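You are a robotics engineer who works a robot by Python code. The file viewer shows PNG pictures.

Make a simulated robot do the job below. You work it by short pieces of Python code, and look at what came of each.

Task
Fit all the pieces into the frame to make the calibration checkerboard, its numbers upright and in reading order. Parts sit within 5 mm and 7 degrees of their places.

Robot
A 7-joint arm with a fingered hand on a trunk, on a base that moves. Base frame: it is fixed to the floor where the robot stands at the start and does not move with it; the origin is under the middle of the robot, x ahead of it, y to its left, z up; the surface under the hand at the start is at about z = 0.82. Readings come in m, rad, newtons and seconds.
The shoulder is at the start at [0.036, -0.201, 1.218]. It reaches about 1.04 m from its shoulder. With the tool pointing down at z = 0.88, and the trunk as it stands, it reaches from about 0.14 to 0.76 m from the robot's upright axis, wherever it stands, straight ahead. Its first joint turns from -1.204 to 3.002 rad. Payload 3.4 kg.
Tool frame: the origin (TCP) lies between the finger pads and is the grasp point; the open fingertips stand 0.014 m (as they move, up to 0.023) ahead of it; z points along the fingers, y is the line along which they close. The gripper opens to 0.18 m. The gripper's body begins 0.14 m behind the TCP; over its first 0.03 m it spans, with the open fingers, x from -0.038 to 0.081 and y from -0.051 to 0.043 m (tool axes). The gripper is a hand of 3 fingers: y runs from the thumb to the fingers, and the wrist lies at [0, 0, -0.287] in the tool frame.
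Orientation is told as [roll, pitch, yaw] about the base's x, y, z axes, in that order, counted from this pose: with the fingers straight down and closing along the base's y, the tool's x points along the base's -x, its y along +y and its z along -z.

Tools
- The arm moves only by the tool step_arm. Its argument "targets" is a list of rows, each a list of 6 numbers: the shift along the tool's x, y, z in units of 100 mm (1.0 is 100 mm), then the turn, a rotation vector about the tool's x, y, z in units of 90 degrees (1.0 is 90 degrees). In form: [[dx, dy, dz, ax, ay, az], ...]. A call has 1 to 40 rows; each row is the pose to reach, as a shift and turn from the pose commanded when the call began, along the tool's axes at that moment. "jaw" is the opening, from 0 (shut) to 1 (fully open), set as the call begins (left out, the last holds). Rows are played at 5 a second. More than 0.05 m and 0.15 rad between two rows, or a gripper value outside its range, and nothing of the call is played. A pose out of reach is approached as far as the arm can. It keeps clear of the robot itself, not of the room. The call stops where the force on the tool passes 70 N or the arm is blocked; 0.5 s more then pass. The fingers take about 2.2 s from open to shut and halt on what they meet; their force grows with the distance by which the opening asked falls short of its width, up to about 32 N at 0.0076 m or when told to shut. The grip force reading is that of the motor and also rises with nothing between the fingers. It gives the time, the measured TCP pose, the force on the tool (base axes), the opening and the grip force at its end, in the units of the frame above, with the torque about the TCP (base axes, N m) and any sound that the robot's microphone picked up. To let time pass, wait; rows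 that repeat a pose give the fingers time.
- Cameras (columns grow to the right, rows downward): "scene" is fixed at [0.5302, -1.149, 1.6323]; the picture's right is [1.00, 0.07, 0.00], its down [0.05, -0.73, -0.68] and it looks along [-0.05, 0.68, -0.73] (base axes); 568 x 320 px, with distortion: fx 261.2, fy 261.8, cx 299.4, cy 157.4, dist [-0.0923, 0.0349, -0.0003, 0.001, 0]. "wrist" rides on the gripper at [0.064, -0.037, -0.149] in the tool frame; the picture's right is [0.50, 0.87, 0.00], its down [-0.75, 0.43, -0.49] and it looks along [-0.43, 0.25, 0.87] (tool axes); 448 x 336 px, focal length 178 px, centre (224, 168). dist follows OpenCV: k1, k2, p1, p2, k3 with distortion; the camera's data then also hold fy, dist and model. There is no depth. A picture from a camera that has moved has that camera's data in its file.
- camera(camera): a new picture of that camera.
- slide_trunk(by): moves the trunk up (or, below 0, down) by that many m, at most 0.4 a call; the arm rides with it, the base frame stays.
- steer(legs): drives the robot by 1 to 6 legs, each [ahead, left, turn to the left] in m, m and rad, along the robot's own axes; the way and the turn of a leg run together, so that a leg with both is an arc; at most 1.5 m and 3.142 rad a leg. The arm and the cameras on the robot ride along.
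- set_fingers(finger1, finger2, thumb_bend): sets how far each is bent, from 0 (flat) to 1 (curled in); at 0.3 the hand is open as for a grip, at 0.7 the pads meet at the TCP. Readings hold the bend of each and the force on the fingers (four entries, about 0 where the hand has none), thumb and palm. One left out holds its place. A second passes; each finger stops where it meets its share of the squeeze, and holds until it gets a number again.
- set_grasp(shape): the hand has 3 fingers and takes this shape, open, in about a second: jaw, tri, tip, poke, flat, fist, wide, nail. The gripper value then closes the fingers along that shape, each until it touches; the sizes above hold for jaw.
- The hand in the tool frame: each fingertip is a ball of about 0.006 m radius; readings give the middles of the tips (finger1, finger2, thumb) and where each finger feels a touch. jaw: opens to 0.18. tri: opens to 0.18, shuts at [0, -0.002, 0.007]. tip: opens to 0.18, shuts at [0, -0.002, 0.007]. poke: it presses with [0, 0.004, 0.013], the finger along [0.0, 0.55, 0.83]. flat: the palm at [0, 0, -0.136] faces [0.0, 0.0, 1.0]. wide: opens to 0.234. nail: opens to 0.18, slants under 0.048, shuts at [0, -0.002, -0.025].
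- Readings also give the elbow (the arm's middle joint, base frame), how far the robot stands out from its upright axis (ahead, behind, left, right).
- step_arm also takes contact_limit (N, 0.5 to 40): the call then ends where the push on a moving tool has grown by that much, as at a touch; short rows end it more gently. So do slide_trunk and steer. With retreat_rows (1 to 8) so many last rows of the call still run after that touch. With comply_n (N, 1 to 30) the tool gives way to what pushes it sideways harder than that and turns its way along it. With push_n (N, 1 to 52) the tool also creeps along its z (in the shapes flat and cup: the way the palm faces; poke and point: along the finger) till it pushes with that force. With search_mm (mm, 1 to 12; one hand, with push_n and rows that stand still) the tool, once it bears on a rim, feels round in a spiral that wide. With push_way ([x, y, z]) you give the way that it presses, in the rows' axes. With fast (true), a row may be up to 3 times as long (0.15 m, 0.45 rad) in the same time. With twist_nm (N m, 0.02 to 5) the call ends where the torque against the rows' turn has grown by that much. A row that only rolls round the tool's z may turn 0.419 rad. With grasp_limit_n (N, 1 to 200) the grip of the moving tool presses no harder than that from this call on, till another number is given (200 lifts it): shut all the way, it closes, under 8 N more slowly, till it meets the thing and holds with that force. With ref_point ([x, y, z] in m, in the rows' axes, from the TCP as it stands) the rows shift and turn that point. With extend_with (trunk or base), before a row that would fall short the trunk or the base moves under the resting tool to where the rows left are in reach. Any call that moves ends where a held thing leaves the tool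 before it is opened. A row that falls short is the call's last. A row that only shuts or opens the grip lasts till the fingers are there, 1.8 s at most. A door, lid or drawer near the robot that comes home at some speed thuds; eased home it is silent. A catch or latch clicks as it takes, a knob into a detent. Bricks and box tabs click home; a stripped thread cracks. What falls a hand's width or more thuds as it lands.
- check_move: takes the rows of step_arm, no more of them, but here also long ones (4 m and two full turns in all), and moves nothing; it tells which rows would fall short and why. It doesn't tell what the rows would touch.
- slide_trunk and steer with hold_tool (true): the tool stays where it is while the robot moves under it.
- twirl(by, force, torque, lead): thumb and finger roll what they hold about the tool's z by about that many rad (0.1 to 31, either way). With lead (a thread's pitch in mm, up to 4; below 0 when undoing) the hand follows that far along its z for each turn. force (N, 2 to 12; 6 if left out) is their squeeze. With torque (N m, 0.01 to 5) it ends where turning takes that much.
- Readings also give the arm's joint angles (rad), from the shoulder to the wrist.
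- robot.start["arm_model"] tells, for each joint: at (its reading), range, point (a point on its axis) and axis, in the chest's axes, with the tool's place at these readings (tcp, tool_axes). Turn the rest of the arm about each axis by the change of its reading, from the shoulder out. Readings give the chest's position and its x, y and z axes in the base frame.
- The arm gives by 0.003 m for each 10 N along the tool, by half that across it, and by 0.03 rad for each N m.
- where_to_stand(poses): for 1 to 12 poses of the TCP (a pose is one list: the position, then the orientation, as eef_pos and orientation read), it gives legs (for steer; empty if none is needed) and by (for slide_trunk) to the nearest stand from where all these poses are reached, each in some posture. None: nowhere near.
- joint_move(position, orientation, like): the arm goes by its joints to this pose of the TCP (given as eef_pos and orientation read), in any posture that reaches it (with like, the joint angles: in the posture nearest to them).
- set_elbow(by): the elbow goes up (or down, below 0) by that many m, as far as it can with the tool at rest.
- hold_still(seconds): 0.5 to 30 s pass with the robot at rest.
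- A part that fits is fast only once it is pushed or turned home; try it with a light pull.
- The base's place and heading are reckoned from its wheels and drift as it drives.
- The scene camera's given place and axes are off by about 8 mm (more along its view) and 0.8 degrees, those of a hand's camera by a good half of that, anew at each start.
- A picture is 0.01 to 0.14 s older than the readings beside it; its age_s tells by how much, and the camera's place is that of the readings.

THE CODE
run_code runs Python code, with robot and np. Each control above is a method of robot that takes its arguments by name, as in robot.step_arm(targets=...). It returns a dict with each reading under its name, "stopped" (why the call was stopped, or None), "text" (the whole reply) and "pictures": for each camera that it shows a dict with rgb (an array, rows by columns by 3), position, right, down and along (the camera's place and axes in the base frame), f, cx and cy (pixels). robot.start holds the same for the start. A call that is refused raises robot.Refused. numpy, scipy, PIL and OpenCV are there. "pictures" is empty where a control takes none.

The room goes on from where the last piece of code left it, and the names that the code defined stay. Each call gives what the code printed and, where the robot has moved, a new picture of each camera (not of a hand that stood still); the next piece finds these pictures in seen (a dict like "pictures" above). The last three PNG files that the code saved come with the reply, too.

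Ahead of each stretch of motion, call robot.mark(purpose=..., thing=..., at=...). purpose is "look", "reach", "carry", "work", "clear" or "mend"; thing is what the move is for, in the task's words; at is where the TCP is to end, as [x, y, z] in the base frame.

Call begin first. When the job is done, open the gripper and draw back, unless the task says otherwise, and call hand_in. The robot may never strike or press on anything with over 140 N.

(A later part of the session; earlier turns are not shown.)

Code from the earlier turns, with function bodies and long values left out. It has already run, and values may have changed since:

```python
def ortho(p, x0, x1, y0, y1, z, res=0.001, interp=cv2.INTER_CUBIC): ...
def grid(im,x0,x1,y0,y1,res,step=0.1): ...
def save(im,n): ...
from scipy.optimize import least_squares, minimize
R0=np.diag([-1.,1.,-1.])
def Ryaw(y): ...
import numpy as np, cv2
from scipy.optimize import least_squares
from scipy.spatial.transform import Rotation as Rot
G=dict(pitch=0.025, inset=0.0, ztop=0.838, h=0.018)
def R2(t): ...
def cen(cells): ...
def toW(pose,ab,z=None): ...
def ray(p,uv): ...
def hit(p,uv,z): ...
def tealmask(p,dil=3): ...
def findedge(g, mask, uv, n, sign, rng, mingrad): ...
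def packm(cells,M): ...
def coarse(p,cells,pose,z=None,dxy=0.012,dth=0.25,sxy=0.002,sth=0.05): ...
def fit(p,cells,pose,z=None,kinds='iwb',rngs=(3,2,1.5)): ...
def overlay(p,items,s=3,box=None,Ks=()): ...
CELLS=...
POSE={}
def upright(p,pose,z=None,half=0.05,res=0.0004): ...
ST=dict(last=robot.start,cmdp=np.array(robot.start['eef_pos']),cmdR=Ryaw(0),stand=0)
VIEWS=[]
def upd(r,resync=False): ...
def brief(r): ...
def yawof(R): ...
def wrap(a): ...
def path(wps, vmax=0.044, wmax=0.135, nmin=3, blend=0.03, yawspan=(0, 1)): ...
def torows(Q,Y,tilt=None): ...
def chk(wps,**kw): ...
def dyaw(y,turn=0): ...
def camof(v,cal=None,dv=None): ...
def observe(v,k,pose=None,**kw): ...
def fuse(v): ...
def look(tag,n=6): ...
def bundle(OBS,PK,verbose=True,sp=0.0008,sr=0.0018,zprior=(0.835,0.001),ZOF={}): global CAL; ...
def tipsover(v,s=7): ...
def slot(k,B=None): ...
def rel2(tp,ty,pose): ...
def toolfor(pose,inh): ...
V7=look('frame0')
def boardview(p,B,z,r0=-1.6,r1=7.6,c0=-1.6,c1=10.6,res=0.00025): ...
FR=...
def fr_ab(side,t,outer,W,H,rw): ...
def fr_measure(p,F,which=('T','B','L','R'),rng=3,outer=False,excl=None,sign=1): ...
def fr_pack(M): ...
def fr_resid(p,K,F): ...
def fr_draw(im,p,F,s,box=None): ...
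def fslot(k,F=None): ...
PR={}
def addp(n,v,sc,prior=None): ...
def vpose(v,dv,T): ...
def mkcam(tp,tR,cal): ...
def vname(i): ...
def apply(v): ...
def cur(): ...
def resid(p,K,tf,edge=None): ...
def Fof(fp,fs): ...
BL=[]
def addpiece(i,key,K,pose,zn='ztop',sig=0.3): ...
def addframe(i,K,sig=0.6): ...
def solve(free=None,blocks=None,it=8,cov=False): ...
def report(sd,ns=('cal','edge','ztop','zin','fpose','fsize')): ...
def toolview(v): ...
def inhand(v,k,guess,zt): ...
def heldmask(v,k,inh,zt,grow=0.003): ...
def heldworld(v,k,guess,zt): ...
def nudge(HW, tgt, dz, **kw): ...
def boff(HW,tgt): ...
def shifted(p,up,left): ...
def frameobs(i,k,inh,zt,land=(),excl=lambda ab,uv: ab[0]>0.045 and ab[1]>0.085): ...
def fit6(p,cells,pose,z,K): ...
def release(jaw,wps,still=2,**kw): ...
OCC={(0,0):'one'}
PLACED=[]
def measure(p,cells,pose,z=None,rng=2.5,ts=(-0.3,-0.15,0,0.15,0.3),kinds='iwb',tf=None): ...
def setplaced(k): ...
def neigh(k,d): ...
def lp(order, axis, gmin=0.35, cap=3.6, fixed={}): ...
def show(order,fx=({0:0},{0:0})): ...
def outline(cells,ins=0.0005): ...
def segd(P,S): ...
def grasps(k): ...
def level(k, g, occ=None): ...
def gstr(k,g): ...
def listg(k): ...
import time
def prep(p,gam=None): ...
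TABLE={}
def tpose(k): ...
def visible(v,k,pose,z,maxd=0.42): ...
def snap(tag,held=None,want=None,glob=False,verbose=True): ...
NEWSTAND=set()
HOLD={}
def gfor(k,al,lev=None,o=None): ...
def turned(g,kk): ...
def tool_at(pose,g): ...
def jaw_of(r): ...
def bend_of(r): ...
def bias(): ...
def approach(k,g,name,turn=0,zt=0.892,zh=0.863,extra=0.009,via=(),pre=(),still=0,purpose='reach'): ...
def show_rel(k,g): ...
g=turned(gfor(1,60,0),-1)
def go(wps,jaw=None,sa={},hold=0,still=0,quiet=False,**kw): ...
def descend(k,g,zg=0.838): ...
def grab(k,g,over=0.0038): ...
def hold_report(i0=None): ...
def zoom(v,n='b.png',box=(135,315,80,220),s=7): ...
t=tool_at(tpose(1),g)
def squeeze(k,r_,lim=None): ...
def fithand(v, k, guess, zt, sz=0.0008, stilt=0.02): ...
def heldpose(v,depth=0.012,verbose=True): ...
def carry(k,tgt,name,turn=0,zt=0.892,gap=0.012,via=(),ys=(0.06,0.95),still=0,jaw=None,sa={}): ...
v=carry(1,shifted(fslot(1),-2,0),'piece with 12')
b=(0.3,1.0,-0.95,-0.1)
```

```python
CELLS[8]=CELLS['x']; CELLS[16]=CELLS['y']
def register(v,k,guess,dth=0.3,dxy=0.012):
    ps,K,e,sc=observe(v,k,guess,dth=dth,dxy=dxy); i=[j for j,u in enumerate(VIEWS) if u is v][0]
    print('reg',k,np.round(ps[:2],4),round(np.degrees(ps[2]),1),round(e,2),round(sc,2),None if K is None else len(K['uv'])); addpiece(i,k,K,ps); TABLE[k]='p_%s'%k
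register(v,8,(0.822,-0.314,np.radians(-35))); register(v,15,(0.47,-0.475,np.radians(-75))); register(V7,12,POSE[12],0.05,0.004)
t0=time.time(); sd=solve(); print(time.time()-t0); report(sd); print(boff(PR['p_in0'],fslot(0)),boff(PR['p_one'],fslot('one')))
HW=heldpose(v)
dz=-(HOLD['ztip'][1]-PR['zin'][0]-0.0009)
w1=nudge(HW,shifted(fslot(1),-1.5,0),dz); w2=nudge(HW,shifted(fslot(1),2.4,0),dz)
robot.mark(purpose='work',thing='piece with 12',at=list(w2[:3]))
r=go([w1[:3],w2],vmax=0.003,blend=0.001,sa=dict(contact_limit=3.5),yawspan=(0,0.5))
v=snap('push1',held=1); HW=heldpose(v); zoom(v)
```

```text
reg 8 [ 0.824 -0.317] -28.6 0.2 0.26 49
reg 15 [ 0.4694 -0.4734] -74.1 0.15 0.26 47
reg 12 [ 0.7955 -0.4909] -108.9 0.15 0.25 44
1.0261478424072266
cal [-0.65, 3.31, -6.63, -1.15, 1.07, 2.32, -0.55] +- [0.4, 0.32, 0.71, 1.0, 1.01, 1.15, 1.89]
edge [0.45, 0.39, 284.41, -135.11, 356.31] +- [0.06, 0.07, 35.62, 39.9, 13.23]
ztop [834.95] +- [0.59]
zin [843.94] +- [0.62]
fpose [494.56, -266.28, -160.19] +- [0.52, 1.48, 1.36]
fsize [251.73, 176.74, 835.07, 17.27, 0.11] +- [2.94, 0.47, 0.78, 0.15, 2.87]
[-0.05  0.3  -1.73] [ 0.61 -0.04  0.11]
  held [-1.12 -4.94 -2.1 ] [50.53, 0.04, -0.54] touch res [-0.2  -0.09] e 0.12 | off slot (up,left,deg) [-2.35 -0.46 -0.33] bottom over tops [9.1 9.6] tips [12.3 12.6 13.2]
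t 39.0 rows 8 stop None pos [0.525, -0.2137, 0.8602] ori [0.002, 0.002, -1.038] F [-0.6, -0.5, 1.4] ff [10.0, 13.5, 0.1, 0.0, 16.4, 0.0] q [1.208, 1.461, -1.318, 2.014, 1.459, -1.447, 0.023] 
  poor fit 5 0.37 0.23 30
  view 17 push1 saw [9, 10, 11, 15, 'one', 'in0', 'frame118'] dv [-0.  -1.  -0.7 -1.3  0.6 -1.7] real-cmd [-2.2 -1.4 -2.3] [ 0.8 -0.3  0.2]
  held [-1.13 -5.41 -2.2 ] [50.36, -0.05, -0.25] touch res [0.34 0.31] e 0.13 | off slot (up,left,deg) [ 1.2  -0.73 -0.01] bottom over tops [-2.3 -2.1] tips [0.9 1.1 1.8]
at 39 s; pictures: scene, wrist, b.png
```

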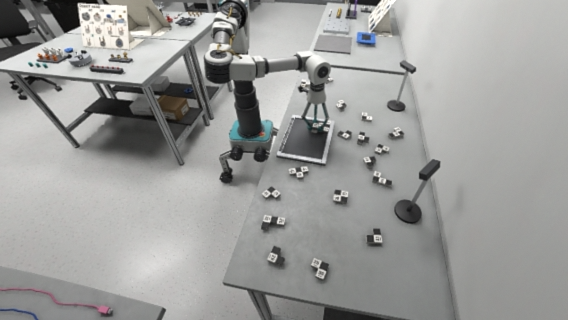

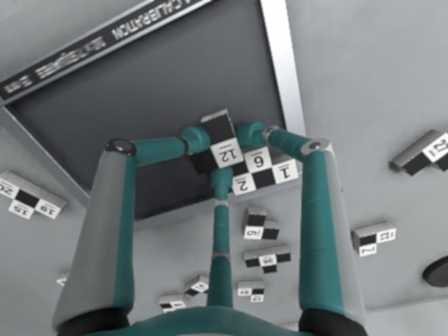

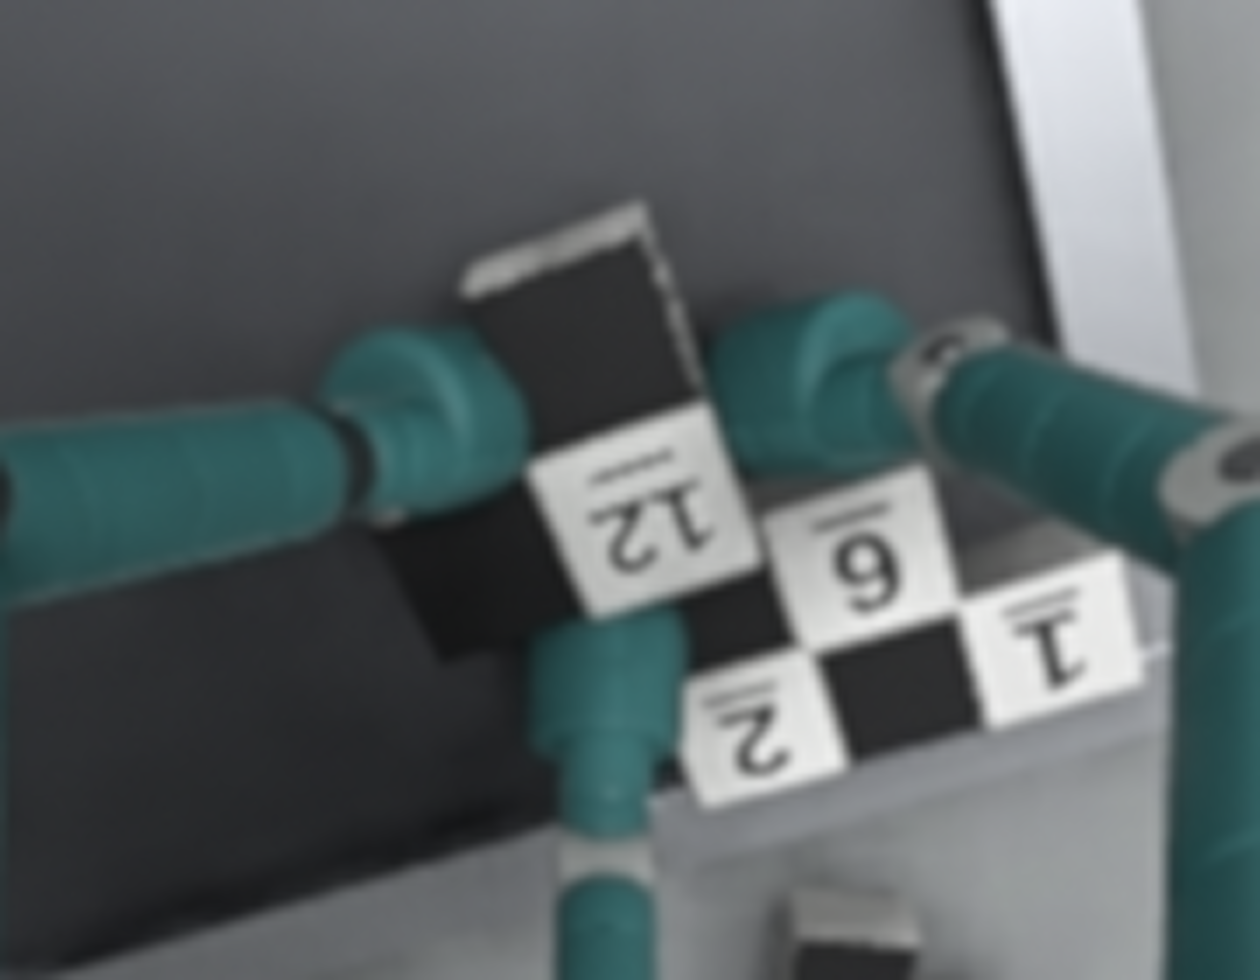

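```python
INF={'one':'p_one',0:'p_in0'}; VER=[0]
def ipose(k): return PR[INF[k]] if k in INF else fslot(k)
def snap(tag,held=None,glob=False,verbose=True,again=None,moved=()):
    global BL
    if again is None: v=look(tag); i=len(VIEWS)-1; apply(v); prep(v); v['mask0']=v['mask'].copy()
    else: i=again; v=VIEWS[i]; v['mask']=v['mask0'].copy(); BL=[b for b in BL if b[0][1]!=i or b[0][0]=='hand']
    zin=PR['zin'][0]; free=[vname(i)]
    if held is not None:
        k=held; ps,K,e,fr=inhand(v,k,HOLD['inh'],HOLD['zt'])
        if K is None or e>0.3:
            u=toolview(v); ps,K,e,fr=inhand(v,k,coarse(u,CELLS[k],HOLD['inh'],HOLD['zt'],0.006,0.15)[0],HOLD['zt'])
        HOLD['inh']=ps; HOLD['e']=e; HOLD['K']=K; HOLD['x6'],HOLD['e6']=fit6(toolview(v),CELLS[k],ps,HOLD['zt'],K)
        v['mask']=v['mask']|heldmask(v,k,ps,HOLD['zt'],0.002); v['hold']=dict(HOLD)
    if 'T%d'%v['stand'] in NEWSTAND: free.append('T%d'%v['stand'])
    used=[]; poor=[]; inl=[]
    for k in list(TABLE):
        if k==held or not visible(v,k,tpose(k),G['ztop']): continue
        c,sc=coarse(v,CELLS[k],tpose(k),None,0.008,0.06,0.002,0.03); ps,K,e=fit(v,CELLS[k],c)
        if K is not None and e<0.3 and len(K['uv'])>=22 and sc>0.12:
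            addpiece(i,TABLE[k][2:],K,ps); free.append(TABLE[k]); used.append(k)
        else: poor.append((k,round(e,2),round(sc,2)))
    for k in ['one']+PLACED:
        if k==held or not visible(v,k,ipose(k),zin,0.36): continue
        p0_=ipose(k) if k in INF else coarse(v,CELLS[k],ipose(k),zin,0.004,0.1,0.001,0.025)[0]
        ps,K,e=fit(v,CELLS[k],p0_,zin,rngs=(3,2,1.5))
        if K is not None and e<0.3 and len(K['uv'])>=10: inl.append((k,K,ps))
        else: poor.append(('in%s'%k,round(e,2)))
    if np.linalg.norm(v['position'][:2]-FR['pose'][:2])<0.25:
        occ=np.array(list(OCC))
        def excl(ab,uv):
            rc=np.array([3,4.5])-ab/0.025; return np.abs(occ-rc).max(1).min()<0.95
        M=fr_measure(v,FR,rng=3,excl=excl)
        if len(M)>8: v['KF']=fr_pack(M); addframe(i,v['KF']); used.append('frame%d'%len(M))
    n0=len(BL)
    for k,K,ps in inl:
        if k in INF and k not in moved: addpiece(i,INF[k][2:],K,ps,'zin')
    solve(free=set(f for f in free if f[0] in 'vT'),blocks=[b for b in BL if b[0][1]==i or VIEWS[b[0][1]]['stand']==v['stand'] and 'T%d'%v['stand'] in NEWSTAND])
    del BL[n0:]; ch=[]
    for k,K,ps in inl:
        new=k not in INF
        if not new and k!='one':
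            p0_=ipose(k); s=least_squares(lambda x:np.r_[resid(v,K,lambda ab:toW(x,ab,zin))/0.3,(x-p0_)/[0.002,0.002,0.06]],p0_,loss='soft_l1',x_scale=[1e-3,1e-3,0.03]); ps=s.x
            d=ps-p0_; dd=np.linalg.norm(d[:2])+abs(d[2])*0.02; gain=np.sum(np.minimum(resid(v,K,lambda ab:toW(p0_,ab,zin))/0.3,3)**2)-np.sum(np.minimum(s.fun[:-3],3)**2)
            new=(dd>0.00045 and gain>12) or k in moved
        if new:
            VER[0]+=1; INF[k]='p_in%s_%d'%(k,VER[0]); addp(INF[k],ps,[1e-3,1e-3,0.02],(ps,[0.002,0.002,0.06])); ch.append(k)
        addpiece(i,INF[k][2:],K,ps,'zin'); free.append(INF[k]); used.append('in%s'%k)
    sd=solve() if glob else solve(free=set(free))
    if verbose:
        print('  view',i,tag,'saw',used,'poor',poor,'dv',np.round(PR[vname(i)]*1000,1),'real-cmd',np.round((v['P']-v['cmdp'])*1000,1),np.round(Rot.from_matrix(v['R']@v['cmdR'].T).as_rotvec()*1000,1))
        for k in ch: print('   now',k,boff(ipose(k),fslot(k)))
    v['sd']=sd; return v
BL=[b for b in BL if b[0][1]!=17]; solve()
v=snap('push1',held=1,again=17); HW=heldpose(v)
```

```text
view 17 push1 saw [9, 10, 11, 15, 'frame117', 'inone', 'in0'] poor [(5, 0.35, np.float64(0.23))] dv [ 0.1 -1.  -0.6 -1.   1.1 -1.9] real-cmd [-2.1 -1.4 -2.2] [1.2 0.2 0. ]
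   now 0 [ 0.47  0.39 -1.36]
  held [-1.13 -5.41 -2.2 ] [50.36, -0.05, -0.25] touch res [0.34 0.31] e 0.13 | off slot (up,left,deg) [ 1.28 -0.71 -0.02] bottom over tops [-2.2 -2. ] tips [1.  1.2 1.9]
at 39 s; pictures: none, as the robot has not moved
```

```python
w1=nudge(HW,shifted(fslot(1),2.9,-0.5),0); w2=nudge(HW,shifted(fslot(1),-0.9,-0.2),-0.0002)
def rowsto(ws,**sa):
    Q=np.array([w[:3] for w in ws]); Y=yawof(ST['cmdR'])+np.array([w[3] for w in ws]); rows,R=torows(Q,Y)
    r=robot.step_arm(targets=rows,**sa); ST['last']=r; ST['cmdp']=Q[-1].copy(); ST['cmdR']=R
    print('t',r['time_s'],'rows',len(rows),'stop',r['stopped'],'pos',r['eef_pos'],'ori',r['orientation'],'F',r['ft_force'],'ff',r['finger forces']); return r
r=rowsto([w1,w1,w1,w2])
v=snap('back1',held=1); HW=heldpose(v)
```

```text
t 40.2 rows 4 stop None pos [0.5235, -0.2126, 0.8591] ori [0.002, 0.0, -1.038] F [0.4, 0.1, 0.8] ff [10.3, 13.1, 0.0, 0.0, 15.9, 0.0]
  view 18 back1 saw [5, 9, 10, 11, 15, 'frame120', 'inone', 'in0'] poor [] dv [ 0.1 -0.1  0.2 -0.1  0.4 -1.3] real-cmd [-1.8 -0.3 -1.9] [ 1.1 -1.4 -0.3]
   now 0 [ 0.93  0.4  -0.52]
  held [-0.94 -5.56 -2.48] [49.95, -0.13, -0.04] touch res [0.6  0.43] e 0.14 | off slot (up,left,deg) [-0.63  0.69 -0.43] bottom over tops [-2.4 -2.2] tips [1.  1.2 0.8]
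at 40 s; pictures: scene, wrist
```

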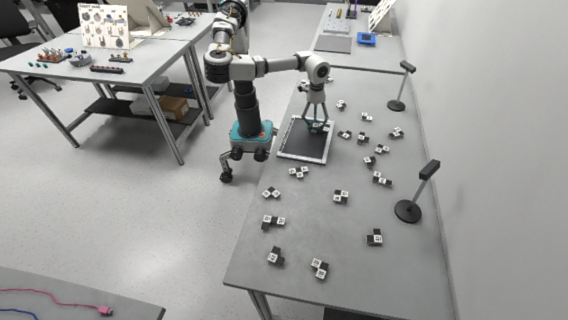

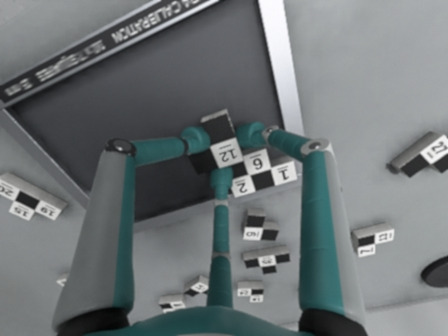

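```python
robot.mark(purpose='carry',thing='piece with 12',at=list(ST['cmdp']))
r=rowsto([nudge(HW,shifted(fslot(1),-0.4,-0.6),-0.0004)])
v=snap('set1',held=1); HW=heldpose(v)
def letgo(k,name,r_=0.031,z=0.885):
    c=ST['cmdp']; robot.mark(purpose='clear',thing=name,at=[c[0],c[1],z]); before=boff(HOLD['HW'],fslot(k))
    r=go([(c[0],c[1],z,0)],jaw=jaw_of(r_),still=2,vmax=0.025); setplaced(k); HOLD.clear()
    v=snap('after%s'%k); print('  before',before,'after',boff(ipose(k),fslot(k))); return v
v=letgo(1,'piece with 12',0.029); zoom(v,box=(135,315,70,210))
```

```text
t 41.0 rows 1 stop None pos [0.5242, -0.2137, 0.8586] ori [0.004, 0.002, -1.033] F [0.6, 1.0, 0.7] ff [10.2, 13.1, 0.0, 0.1, 16.6, 0.0]
  view 19 set1 saw [9, 10, 11, 15, 'frame120', 'inone', 'in0'] poor [(5, 0.32, np.float64(0.24))] dv [-0.1 -0.5 -0.  -1.4  1.2  0.4] real-cmd [-2.2 -0.8 -1.6] [ 1.8 -1.1  0.9]
  held [-1.04 -5.69 -2.25] [50.33, -0.26, -0.09] touch res [0.09 0.6 ] e 0.15 | off slot (up,left,deg) [-0.93 -1.14  0.45] bottom over tops [-2.3 -2. ] tips [0.9 1.1 0.7]
t 43.2 rows 5 stop None pos [0.5245, -0.2146, 0.8818] ori [0.004, 0.002, -1.033] F [-0.1, -0.6, 0.1] ff [0.0, 0.0, 0.0, 0.1, 0.1, 0.1] q [1.23, 1.473, -1.283, 2.03, 1.489, -1.496, 0.012] 
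  view 20 after1 saw [5, 9, 10, 15, 'frame118', 'inone', 'in0', 'in1'] poor [] dv [-0.5 -0.3  0.2 -1.   1.3  0.6] real-cmd [-1.5 -1.2 -2.9] [ 2.2 -1.4  0.7]
   now 1 [-3.41 -6.01  0.42]
  before [-0.93 -1.14  0.45] after [-3.41 -6.01  0.42]
at 43 s; pictures: scene, wrist, b.png
```

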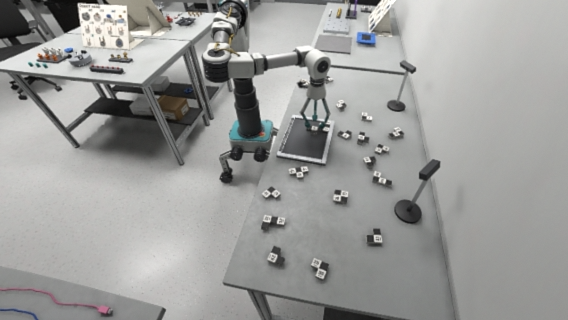

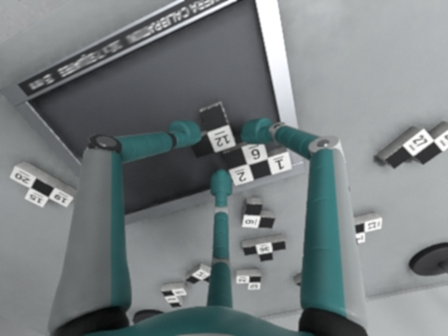

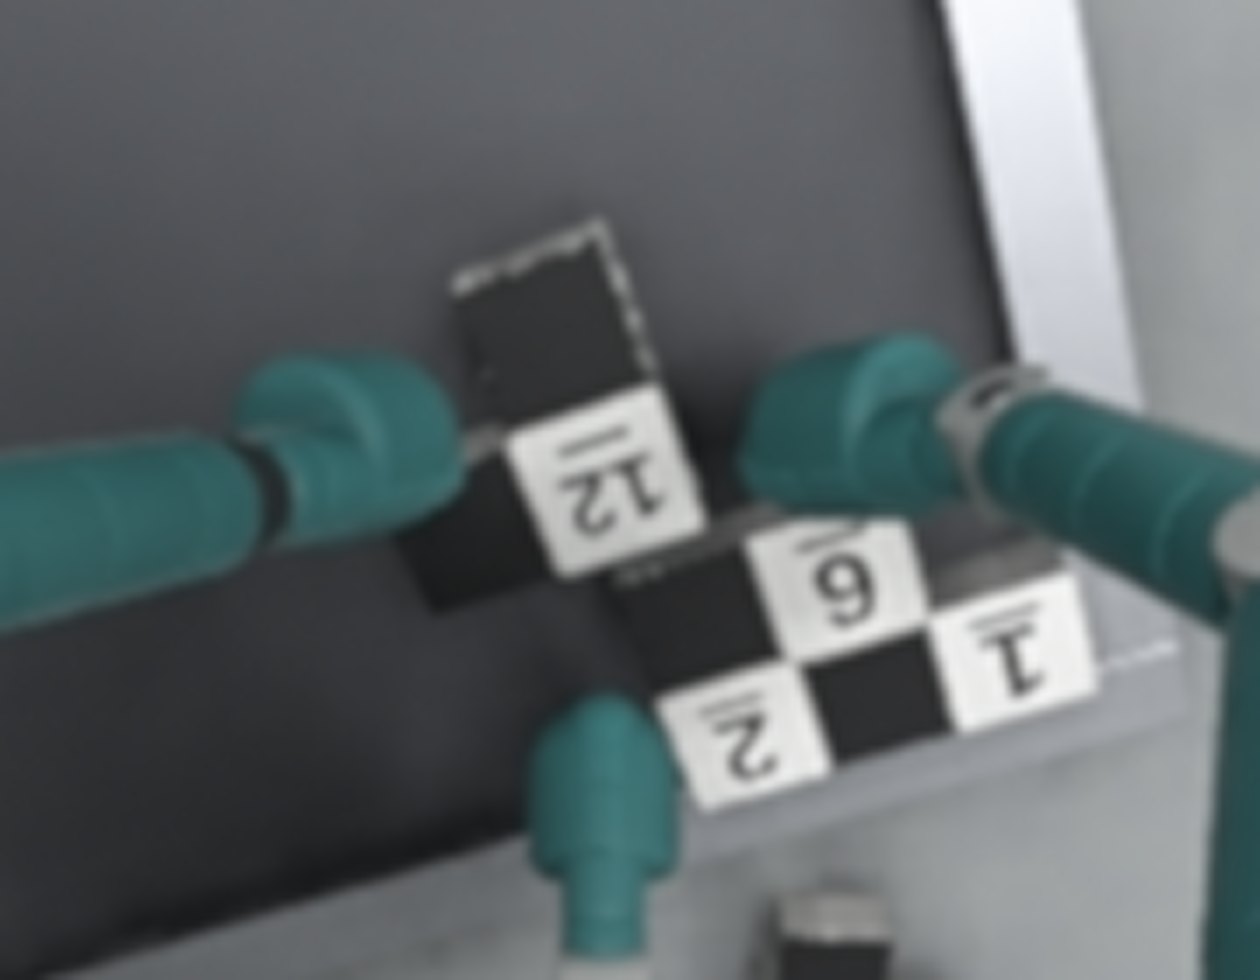

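```python
def options(k,g0):
    y=yawof(ST['cmdR'])
    for kk in (-1,0,1):
        g=turned(g0,kk); a=wrap(tpose(k)[2]+g['psi']); b=wrap(FR['pose'][2]+g['psi'])
        print(' kk',kk,'pick yaw',round(np.degrees(a)),'place yaw',round(np.degrees(b)),'turn1',round(np.degrees(wrap(a-y))),'turn2',round(np.degrees(wrap(b-a))))
listg(6); g0=grasps(6)[0]; options(6,g0); print(ST['last']["joints allow a turn about the tool's z of"], np.degrees(yawof(ST['cmdR'])))
```

```text
6 al 105 o [ 6. -6.] r [20.  20.8 20. ] ob [15.  5. 15.] cd 20 m 6 q 1.6 lev [0, 2, 0]
6 al 90 o [ 1. -8.] r [20.  19.6 24.4] ob [30.  5.  0.] cd 12 m 4 q 3.7 lev [0, 2, 0]
6 al 0 o [ 8. -1.] r [19.6 20.  24.4] ob [ 5. 30.  0.] cd 12 m 4 q 3.7 lev [2, 0, 0]
 kk -1 pick yaw -112 place yaw -24 turn1 -53 turn2 88
 kk 0 pick yaw 8 place yaw 96 turn1 67 turn2 88
 kk 1 pick yaw 128 place yaw -144 turn1 -173 turn2 88
[2.967, -2.967] -59.108693568065725
at 43 s; pictures: none, as the robot has not moved
```

```python
def grip(k,g,lim=7):
    P,y=cur(); ps=tpose(k); HOLD.clear(); HOLD.update(k=k,inh=rel2(P,y,ps),zt=G['ztop']-P[2])
    v=squeeze(k,g['rr'].min()-0.007,lim); heldpose(v); return v
def pick(k,g,name,zg=0.8398,**kw):
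    old=tpose(k).copy(); v=approach(k,g,name,**kw)
    if not any(b[0][1]==len(VIEWS)-1 and b[0][2]==TABLE[k][2:] for b in BL): print('piece not confirmed'); return v
    v=descend(k,g,zg); t=tool_at(tpose(k),g)
    if not any(b[0][1]==len(VIEWS)-1 and b[0][2]==TABLE[k][2:] for b in BL): print('piece not confirmed'); return v
    if np.linalg.norm(cur()[0][:2]-t[:2])>0.003 or abs(cur()[0][2]-zg)>0.0012: print('off'); return v
    return grip(k,g)
g=turned(g0,-1); v=pick(6,g,'piece with 7 and 13'); zoom(v)
```

```text
t 45.6 rows 10 stop None pos [0.7737, -0.0971, 0.862] ori [-0.002, 0.003, -1.956] F [-0.1, -0.4, 0.4] ff [0.1, 0.0, 0.0, 0.1, 0.1, 0.0] q [1.393, 0.716, -1.342, 1.192, 1.379, -1.576, 0.84] 
  view 21 hover6 saw [5, 6, 9, 11, 8, 'in0'] poor [] dv [-0.4 -0.7 -0.1 -1.4 -0.  -0. ] real-cmd [-0.9 -0.4 -1.4] [1.1 1.6 6.6]
  tool off grasp pose mm [0.7 0.8] deg 0.8 z 0.8616
t 46.7 rows 4 stop None pos [0.7711, -0.0985, 0.8394] ori [-0.003, 0.004, -1.973] F [-0.1, 0.4, -0.4] ff [0.0, 0.0, 0.1, 0.0, 0.0, 0.0] q [1.36, 0.712, -1.342, 1.178, 1.367, -1.543, 0.846] 
  view 22 down6 saw [5, 6, 9, 8, 'inone', 'in0'] poor [] dv [-0.3  0.1  0.3 -1.5  0.7  0.5] real-cmd [-1.7 -1.1 -1.9] [3.3 2.2 4.4]
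  tool off grasp pose mm [-0.8 -0.8] deg 0.1 z 0.8394
t 47.8 grip 7.1 [5.4, 5.0, 0.0, 0.1, 5.2, 0.0] open 0.029 tips [[0.0178, 0.01, 0.0071], [-0.017, 0.0096, 0.0064], [0.0, -0.0181, 0.0061]] touch [[0.0148, 0.0094, 0.0074], [-0.0131, 0.0078, 0.0069], [0.0004, -0.0151, 0.0071]] r [20.4 19.5 18.1] F [0.1, 0.6, 1.1]
  view 23 grip6 saw [5, 9, 8, 'inone', 'in0'] poor [] dv [-0.3 -0.1  0.3 -1.4  0.4  0.3] real-cmd [-1.7 -1.3 -2.1] [3.3 1.8 4.1]
  in hand [-7.63  4.39] 15.05 e 0.106 | 6dof [-7.92  4.23 -3.42] [14.81  0.04 -1.48] 0.089 zt -4.4 n 31 moved [ 0.7 -0.3  0.1]
  held [-7.65  4.39 -4.28] [15.04, -0.47, -0.66] touch res [0.57 0.33] e 0.09 | off slot (up,left,deg) [211.28 194.58 -88.72] bottom over tops [-24.5 -23.7] tips [-18.9 -18.2 -17.9]
at 48 s; pictures: scene, wrist, b.png
```

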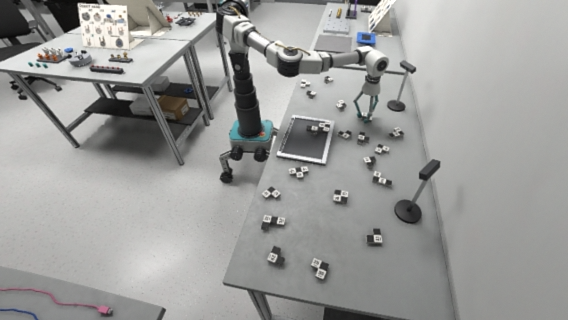

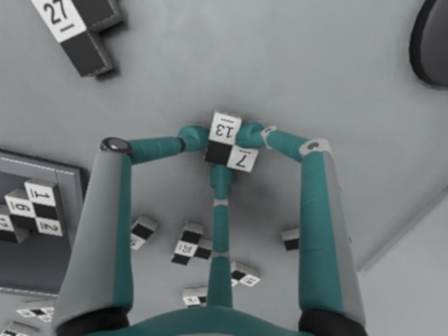

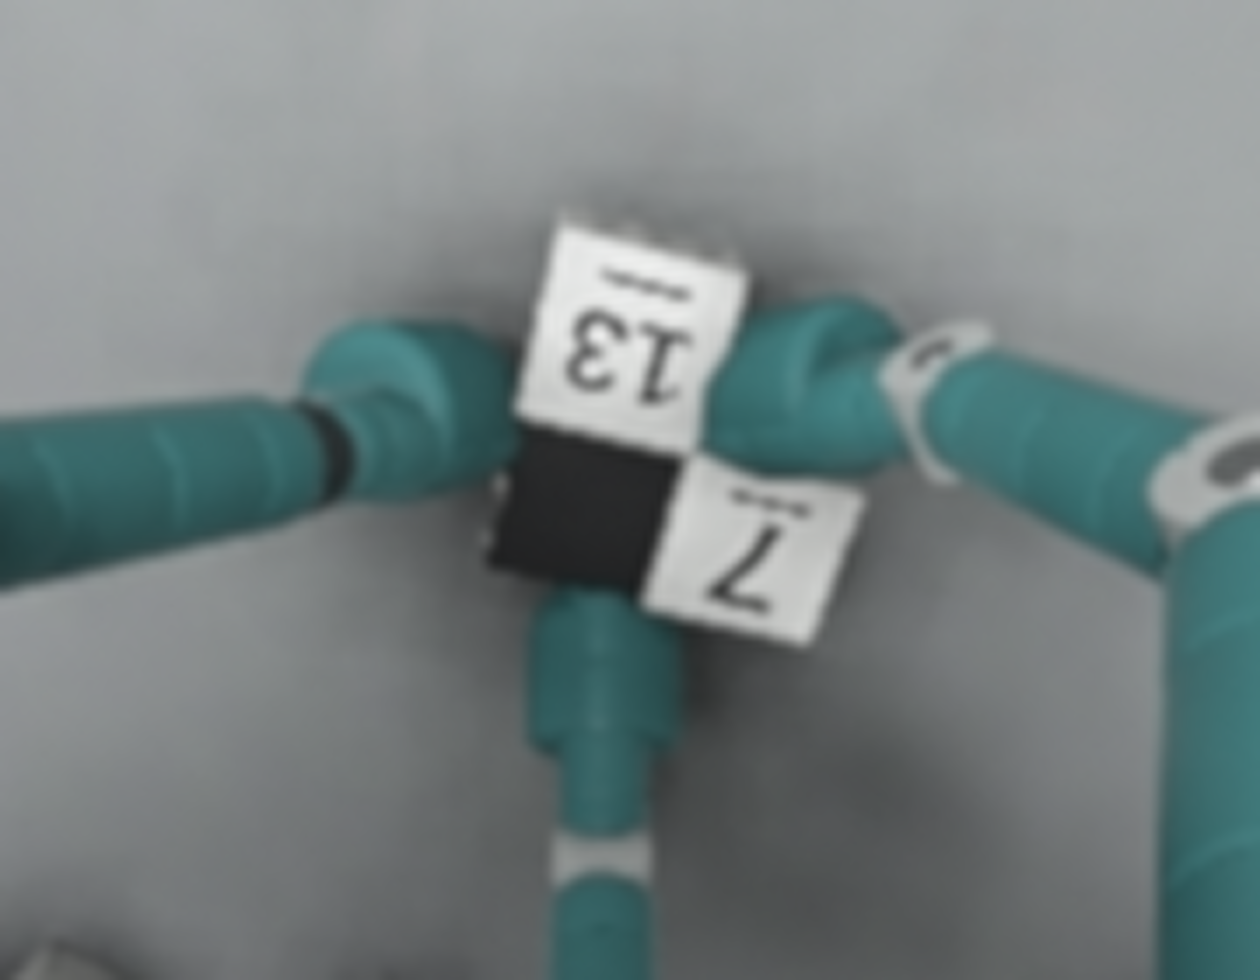

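```python
def sdf(cells,P):
    # signed distance of local points to the piece's outline
    S=outline(cells); d=segd(P,S)[0].min(-1); rc=cen(cells)-P/0.025; cs=set(cells); ins=np.zeros(len(P),bool); e=0.02
    for i,(a,b) in enumerate(rc): ins[i]=all((int(np.floor(a+0.5+s*e)),int(np.floor(b+0.5+t*e))) in cs for s in (-1,1) for t in (-1,1))
    return np.where(ins,-d,d)
def verts(k):
    S=outline(CELLS[k]); return np.unique(np.round(np.array([s[j] for s in S for j in (0,1)]+[(s[0]+s[1])/2 for s in S]),6),axis=0)
VT={}
def clear(k,pose,poses=None):
    out={}; V=VT.setdefault(k,None) if VT.get(k) is not None else VT.__setitem__(k,verts(k)) or VT[k]
    Wv=pose[:2]+V@R2(pose[2]).T; L=(Wv-FR['pose'][:2])@R2(FR['pose'][2])
    for n,d in (('T',FR['H']/2-L[:,0].max()),('B',FR['H']/2+L[:,0].min()),('L',FR['W']/2-L[:,1].max()),('R',FR['W']/2+L[:,1].min())):
        if d<0.012: out[n]=d
    for o in ['one']+PLACED:
        if o==k: continue
        po=ipose(o)
        if np.abs(np.array(CELLS[o])[:,None]-np.array(CELLS[k])[None]).max(2).min()>1: continue
        if VT.get(o) is None: VT[o]=verts(o)
        d=min(sdf(CELLS[o],(Wv-po[:2])@R2(po[2])).min(),sdf(CELLS[k],(po[:2]+VT[o]@R2(po[2]).T-pose[:2])@R2(pose[2])).min()); out[o]=d
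    return out
def cstr(k,pose): return {a:round(b*1000,2) for a,b in clear(k,pose).items()}
def slotp(k,u,l,d=0): p=shifted(fslot(k),u,l); p[2]+=np.radians(d); return p
def bestin(k,want=(0,0),cap=1.8):
    def f(x):
        c=np.array(list(clear(k,slotp(k,*x)).values())+[1])*1000
        return np.log(np.sum(np.exp(-np.minimum(c,cap)*6)))/6+0.01*np.hypot(x[0]-want[0],x[1]-want[1])+0.03*abs(x[2])
    b=min((minimize(f,np.r_[np.array(want)+o,0],method='Nelder-Mead',options=dict(xatol=0.03,fatol=1e-3,initial_simplex=np.r_[np.array(want)+o,0]+np.vstack([np.zeros(3),np.eye(3)*0.8]))) for o in ([0,0],[-1.5,-1.5])),key=lambda r:r.fun)
    print('  best way in',np.round(b.x,2),cstr(k,slotp(k,*b.x))); return b.x
x=bestin(6,(-2.5,-4))
v=carry(6,slotp(6,*x),'piece with 7 and 13'); print(cstr(6,HOLD['HW'])); zoom(v)
```

```text
best way in [-2.08 -6.83 -0.  ] {0: np.float64(8.18), 1: np.float64(1.8)}
t 51.6 rows 16 stop None pos [0.5405, -0.2655, 0.8724] ori [0.004, 0.003, -0.423] F [-0.6, 0.1, -0.8] ff [6.8, 5.7, 0.0, 0.1, 5.0, 0.0] q [1.248, 1.456, -1.312, 1.868, 1.494, -1.473, -0.74] 
  view 24 carry6 saw [5, 10, 8, 'frame76', 'inone', 'in0'] poor [] dv [ 0.2 -0.1 -0.  -1.  -0.7  0.6] real-cmd [-1.4 -1.3 -3.5] [ 3.1 -1.5  0.9]
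  held [-8.08  4.28 -4.19] [15.59, -0.56, -0.1] touch res [-0.08 -0.18] e 0.26 | off slot (up,left,deg) [-2.13 -6.77  0.59] bottom over tops [8.5 9. ] tips [13.8 14.3 14.8]
{0: np.float64(7.91), 1: np.float64(1.94)}
at 52 s; pictures: scene, wrist, b.png
```

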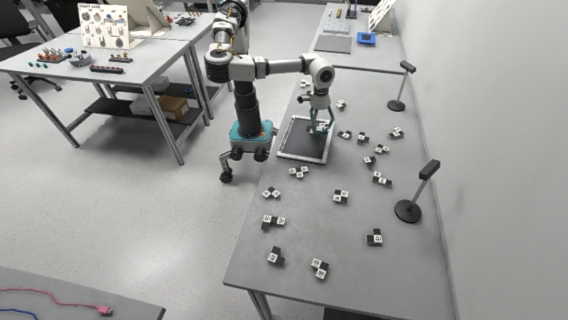

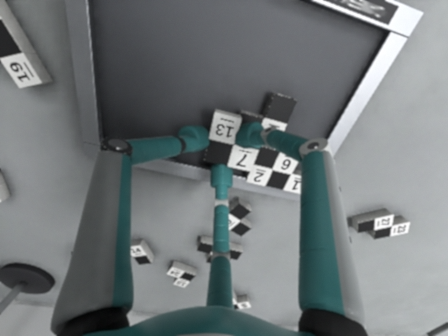

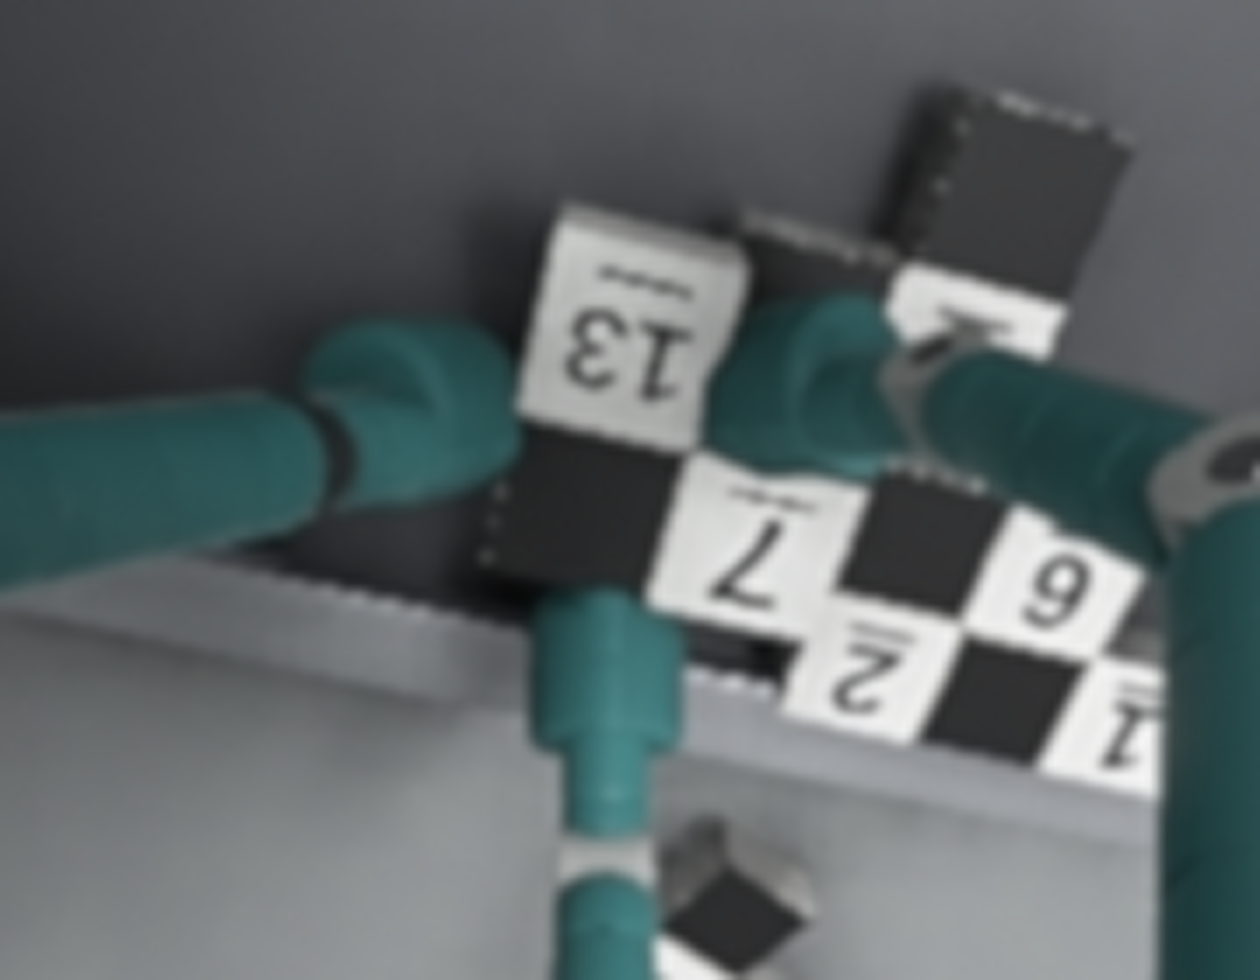

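```python
def cstr(k,pose): return {a:round(float(b)*1000,2) for a,b in clear(k,pose).items()}
def tipfloor(k,pose,v=None):
    # how far the tool may sink until a tip or the piece meets something, with the piece at pose
    v=VIEWS[-1] if v is None else v; HW=HOLD['HW']; zin=PR['zin'][0]; out=[HOLD['zb']-(zin-0.015)-0.0002]; occ=np.array(list(OCC))
    for j in range(3):
        w=(v['P']+v['R']@v['tips'][j])[:2]; u=(w-v['P'][:2]); u/=np.linalg.norm(u); lev=zin-0.015
        for ext,rad in ((0,0.0075),(0.004,0.009)):
            q=pose[:2]+R2(pose[2]-HW[2])@(w+u*ext-HW[:2]); L=R2(FR['pose'][2]).T@(q-FR['pose'][:2])
            if min(FR['H']/2-abs(L[0]),FR['W']/2-abs(L[1]))<rad-0.001: lev=max(lev,FR['z']+0.0005)
            for o in ['one']+PLACED:
                po=ipose(o)
                if sdf(CELLS[o],((q-po[:2])@R2(po[2]))[None])[0]<rad: lev=zin
        out.append(HOLD['ztip'][j]-lev-0.0007)
    return min(out),np.round(np.array(out)*1000,1)
def lower(k,name,xs,lim=3.0,purpose='carry',dz=None,tag='set'):
    HW=HOLD['HW']
    if dz is None: dz=min(tipfloor(k,slotp(k,*x))[0] for x in xs); print('  sink',tipfloor(k,slotp(k,*xs[-1]))[1])
    over=HOLD['zb']-PR['zin'][0]; ws=[]
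    if over>0.004: ws.append(nudge(HW,slotp(k,*xs[0]),-(over-0.002))[:3])
    ws+=[nudge(HW,slotp(k,*x),-dz) for x in xs]; ws=[w[:3] for w in ws[:-1]]+[ws[-1]]
    robot.mark(purpose=purpose,thing=name,at=[float(a) for a in np.array(ws[-1][:3])-bias()])
    r=go(ws,vmax=0.0035,blend=0.0015,nmin=2,sa=dict(contact_limit=lim),yawspan=(0,0.35))
    v=snap(tag+str(k),held=k); heldpose(v); print('  gaps',cstr(k,HOLD['HW'])); return v
def opentips(k,name,d=0.004):
    c=ST['cmdp']; robot.mark(purpose='clear',thing=name,at=[float(c[0]),float(c[1]),0.89]); before=boff(HOLD['HW'],fslot(k))
    rr=np.linalg.norm(np.array(ST['last']['fingertips'])[:,:2],axis=1); b=[bend_of(x+d) for x in rr]
    r=robot.set_fingers(finger1=b[0],finger2=b[1],thumb_bend=b[2]); ST['last']=r; print('t',r['time_s'],'opened',np.round(rr*1000,1),np.round(np.linalg.norm(np.array(r['fingertips'])[:,:2],axis=1)*1000,1),r['finger forces'],r.get('touch'),r.get('sound',''))
    setplaced(k); HOLD.clear(); v=snap('after%s'%k); x,e=None,None
    print('  before',before,'after',boff(ipose(k),fslot(k)),cstr(k,ipose(k))); return v
v=lower(6,'piece with 7 and 13',[(-2.0,-6.8,0),(-2.2,-2.0,0)]); zoom(v)
```

```text
sink [23.3 13.1 28.6 29.1]
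t 53.6 rows 8 stop None pos [0.5416, -0.2606, 0.8601] ori [0.005, 0.001, -0.435] F [1.0, -0.3, -0.5] ff [7.9, 5.8, 0.0, 0.0, 4.9, 0.0] q [1.227, 1.447, -1.321, 1.871, 1.48, -1.449, -0.717] 
  view 25 set6 saw [5, 10, 8, 'frame68', 'inone', 'in0'] poor [] dv [-0.5 -0.5 -0.6 -0.9 -0.1  1.1] real-cmd [-1.4 -0.7 -3.1] [ 3.3 -0.8  1.8]
  held [-7.63  4.54 -4.13] [15.24, -0.11, 0.15] touch res [ 0.42 -0.19] e 0.22 | off slot (up,left,deg) [-1.85 -1.24 -0.31] bottom over tops [-4.2 -3.8] tips [1.8 1.4 2. ]
  gaps {0: 2.69, 1: -3.8}
at 54 s; pictures: scene, wrist, b.png
```

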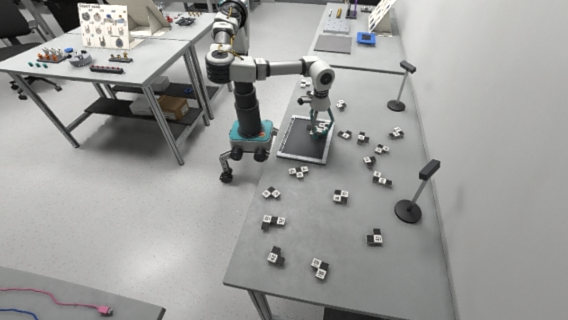

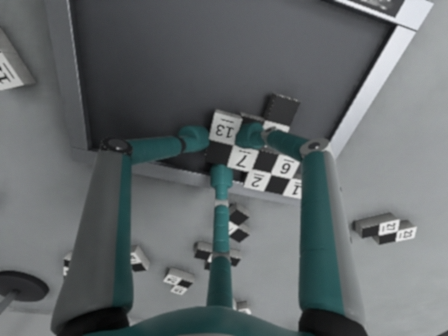

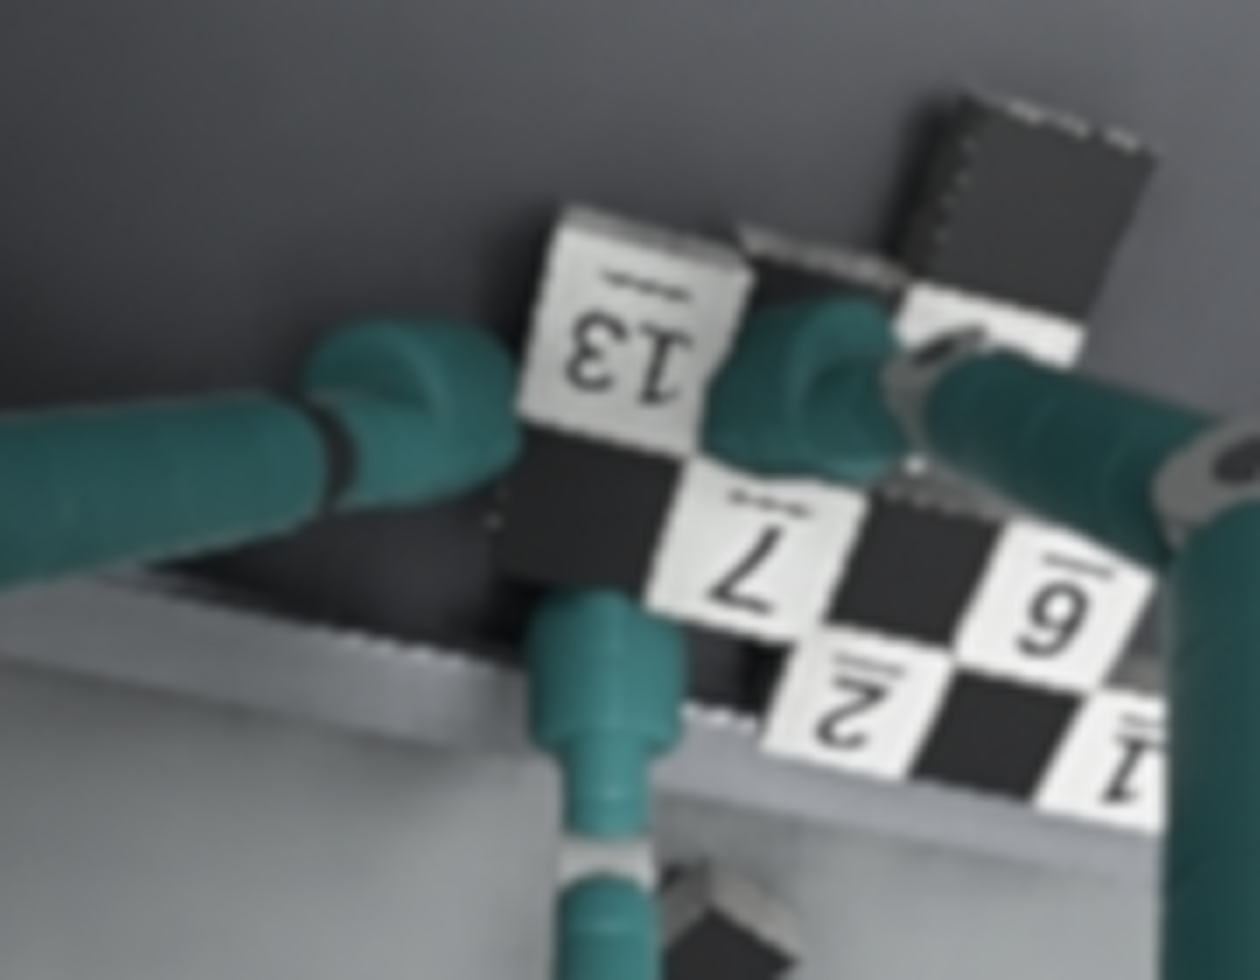

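```python
v=opentips(6,'piece with 7 and 13'); zoom(v)
```

```text
t 54.6 opened [20.8 19.7 18.1] [26.4 25.  21.8] [0.4, 0.0, 0.0, 0.1, 0.0, 0.0] [[0.0243, 0.013, 0.0137], None, None] 
  view 26 after6 saw [5, 10, 8, 'frame69', 'inone', 'in0', 'in6'] poor [] dv [-0.4 -0.4 -0.6 -0.8 -0.3  1.1] real-cmd [-1.3 -0.9 -3.3] [ 3.7 -1.2  1.7]
   now 6 [-2.54 -1.65  0.29]
  before [-1.85 -1.24 -0.31] after [-2.54 -1.65  0.29] {0: 2.9, 1: -3.21}
at 55 s; pictures: scene, wrist, b.png
```

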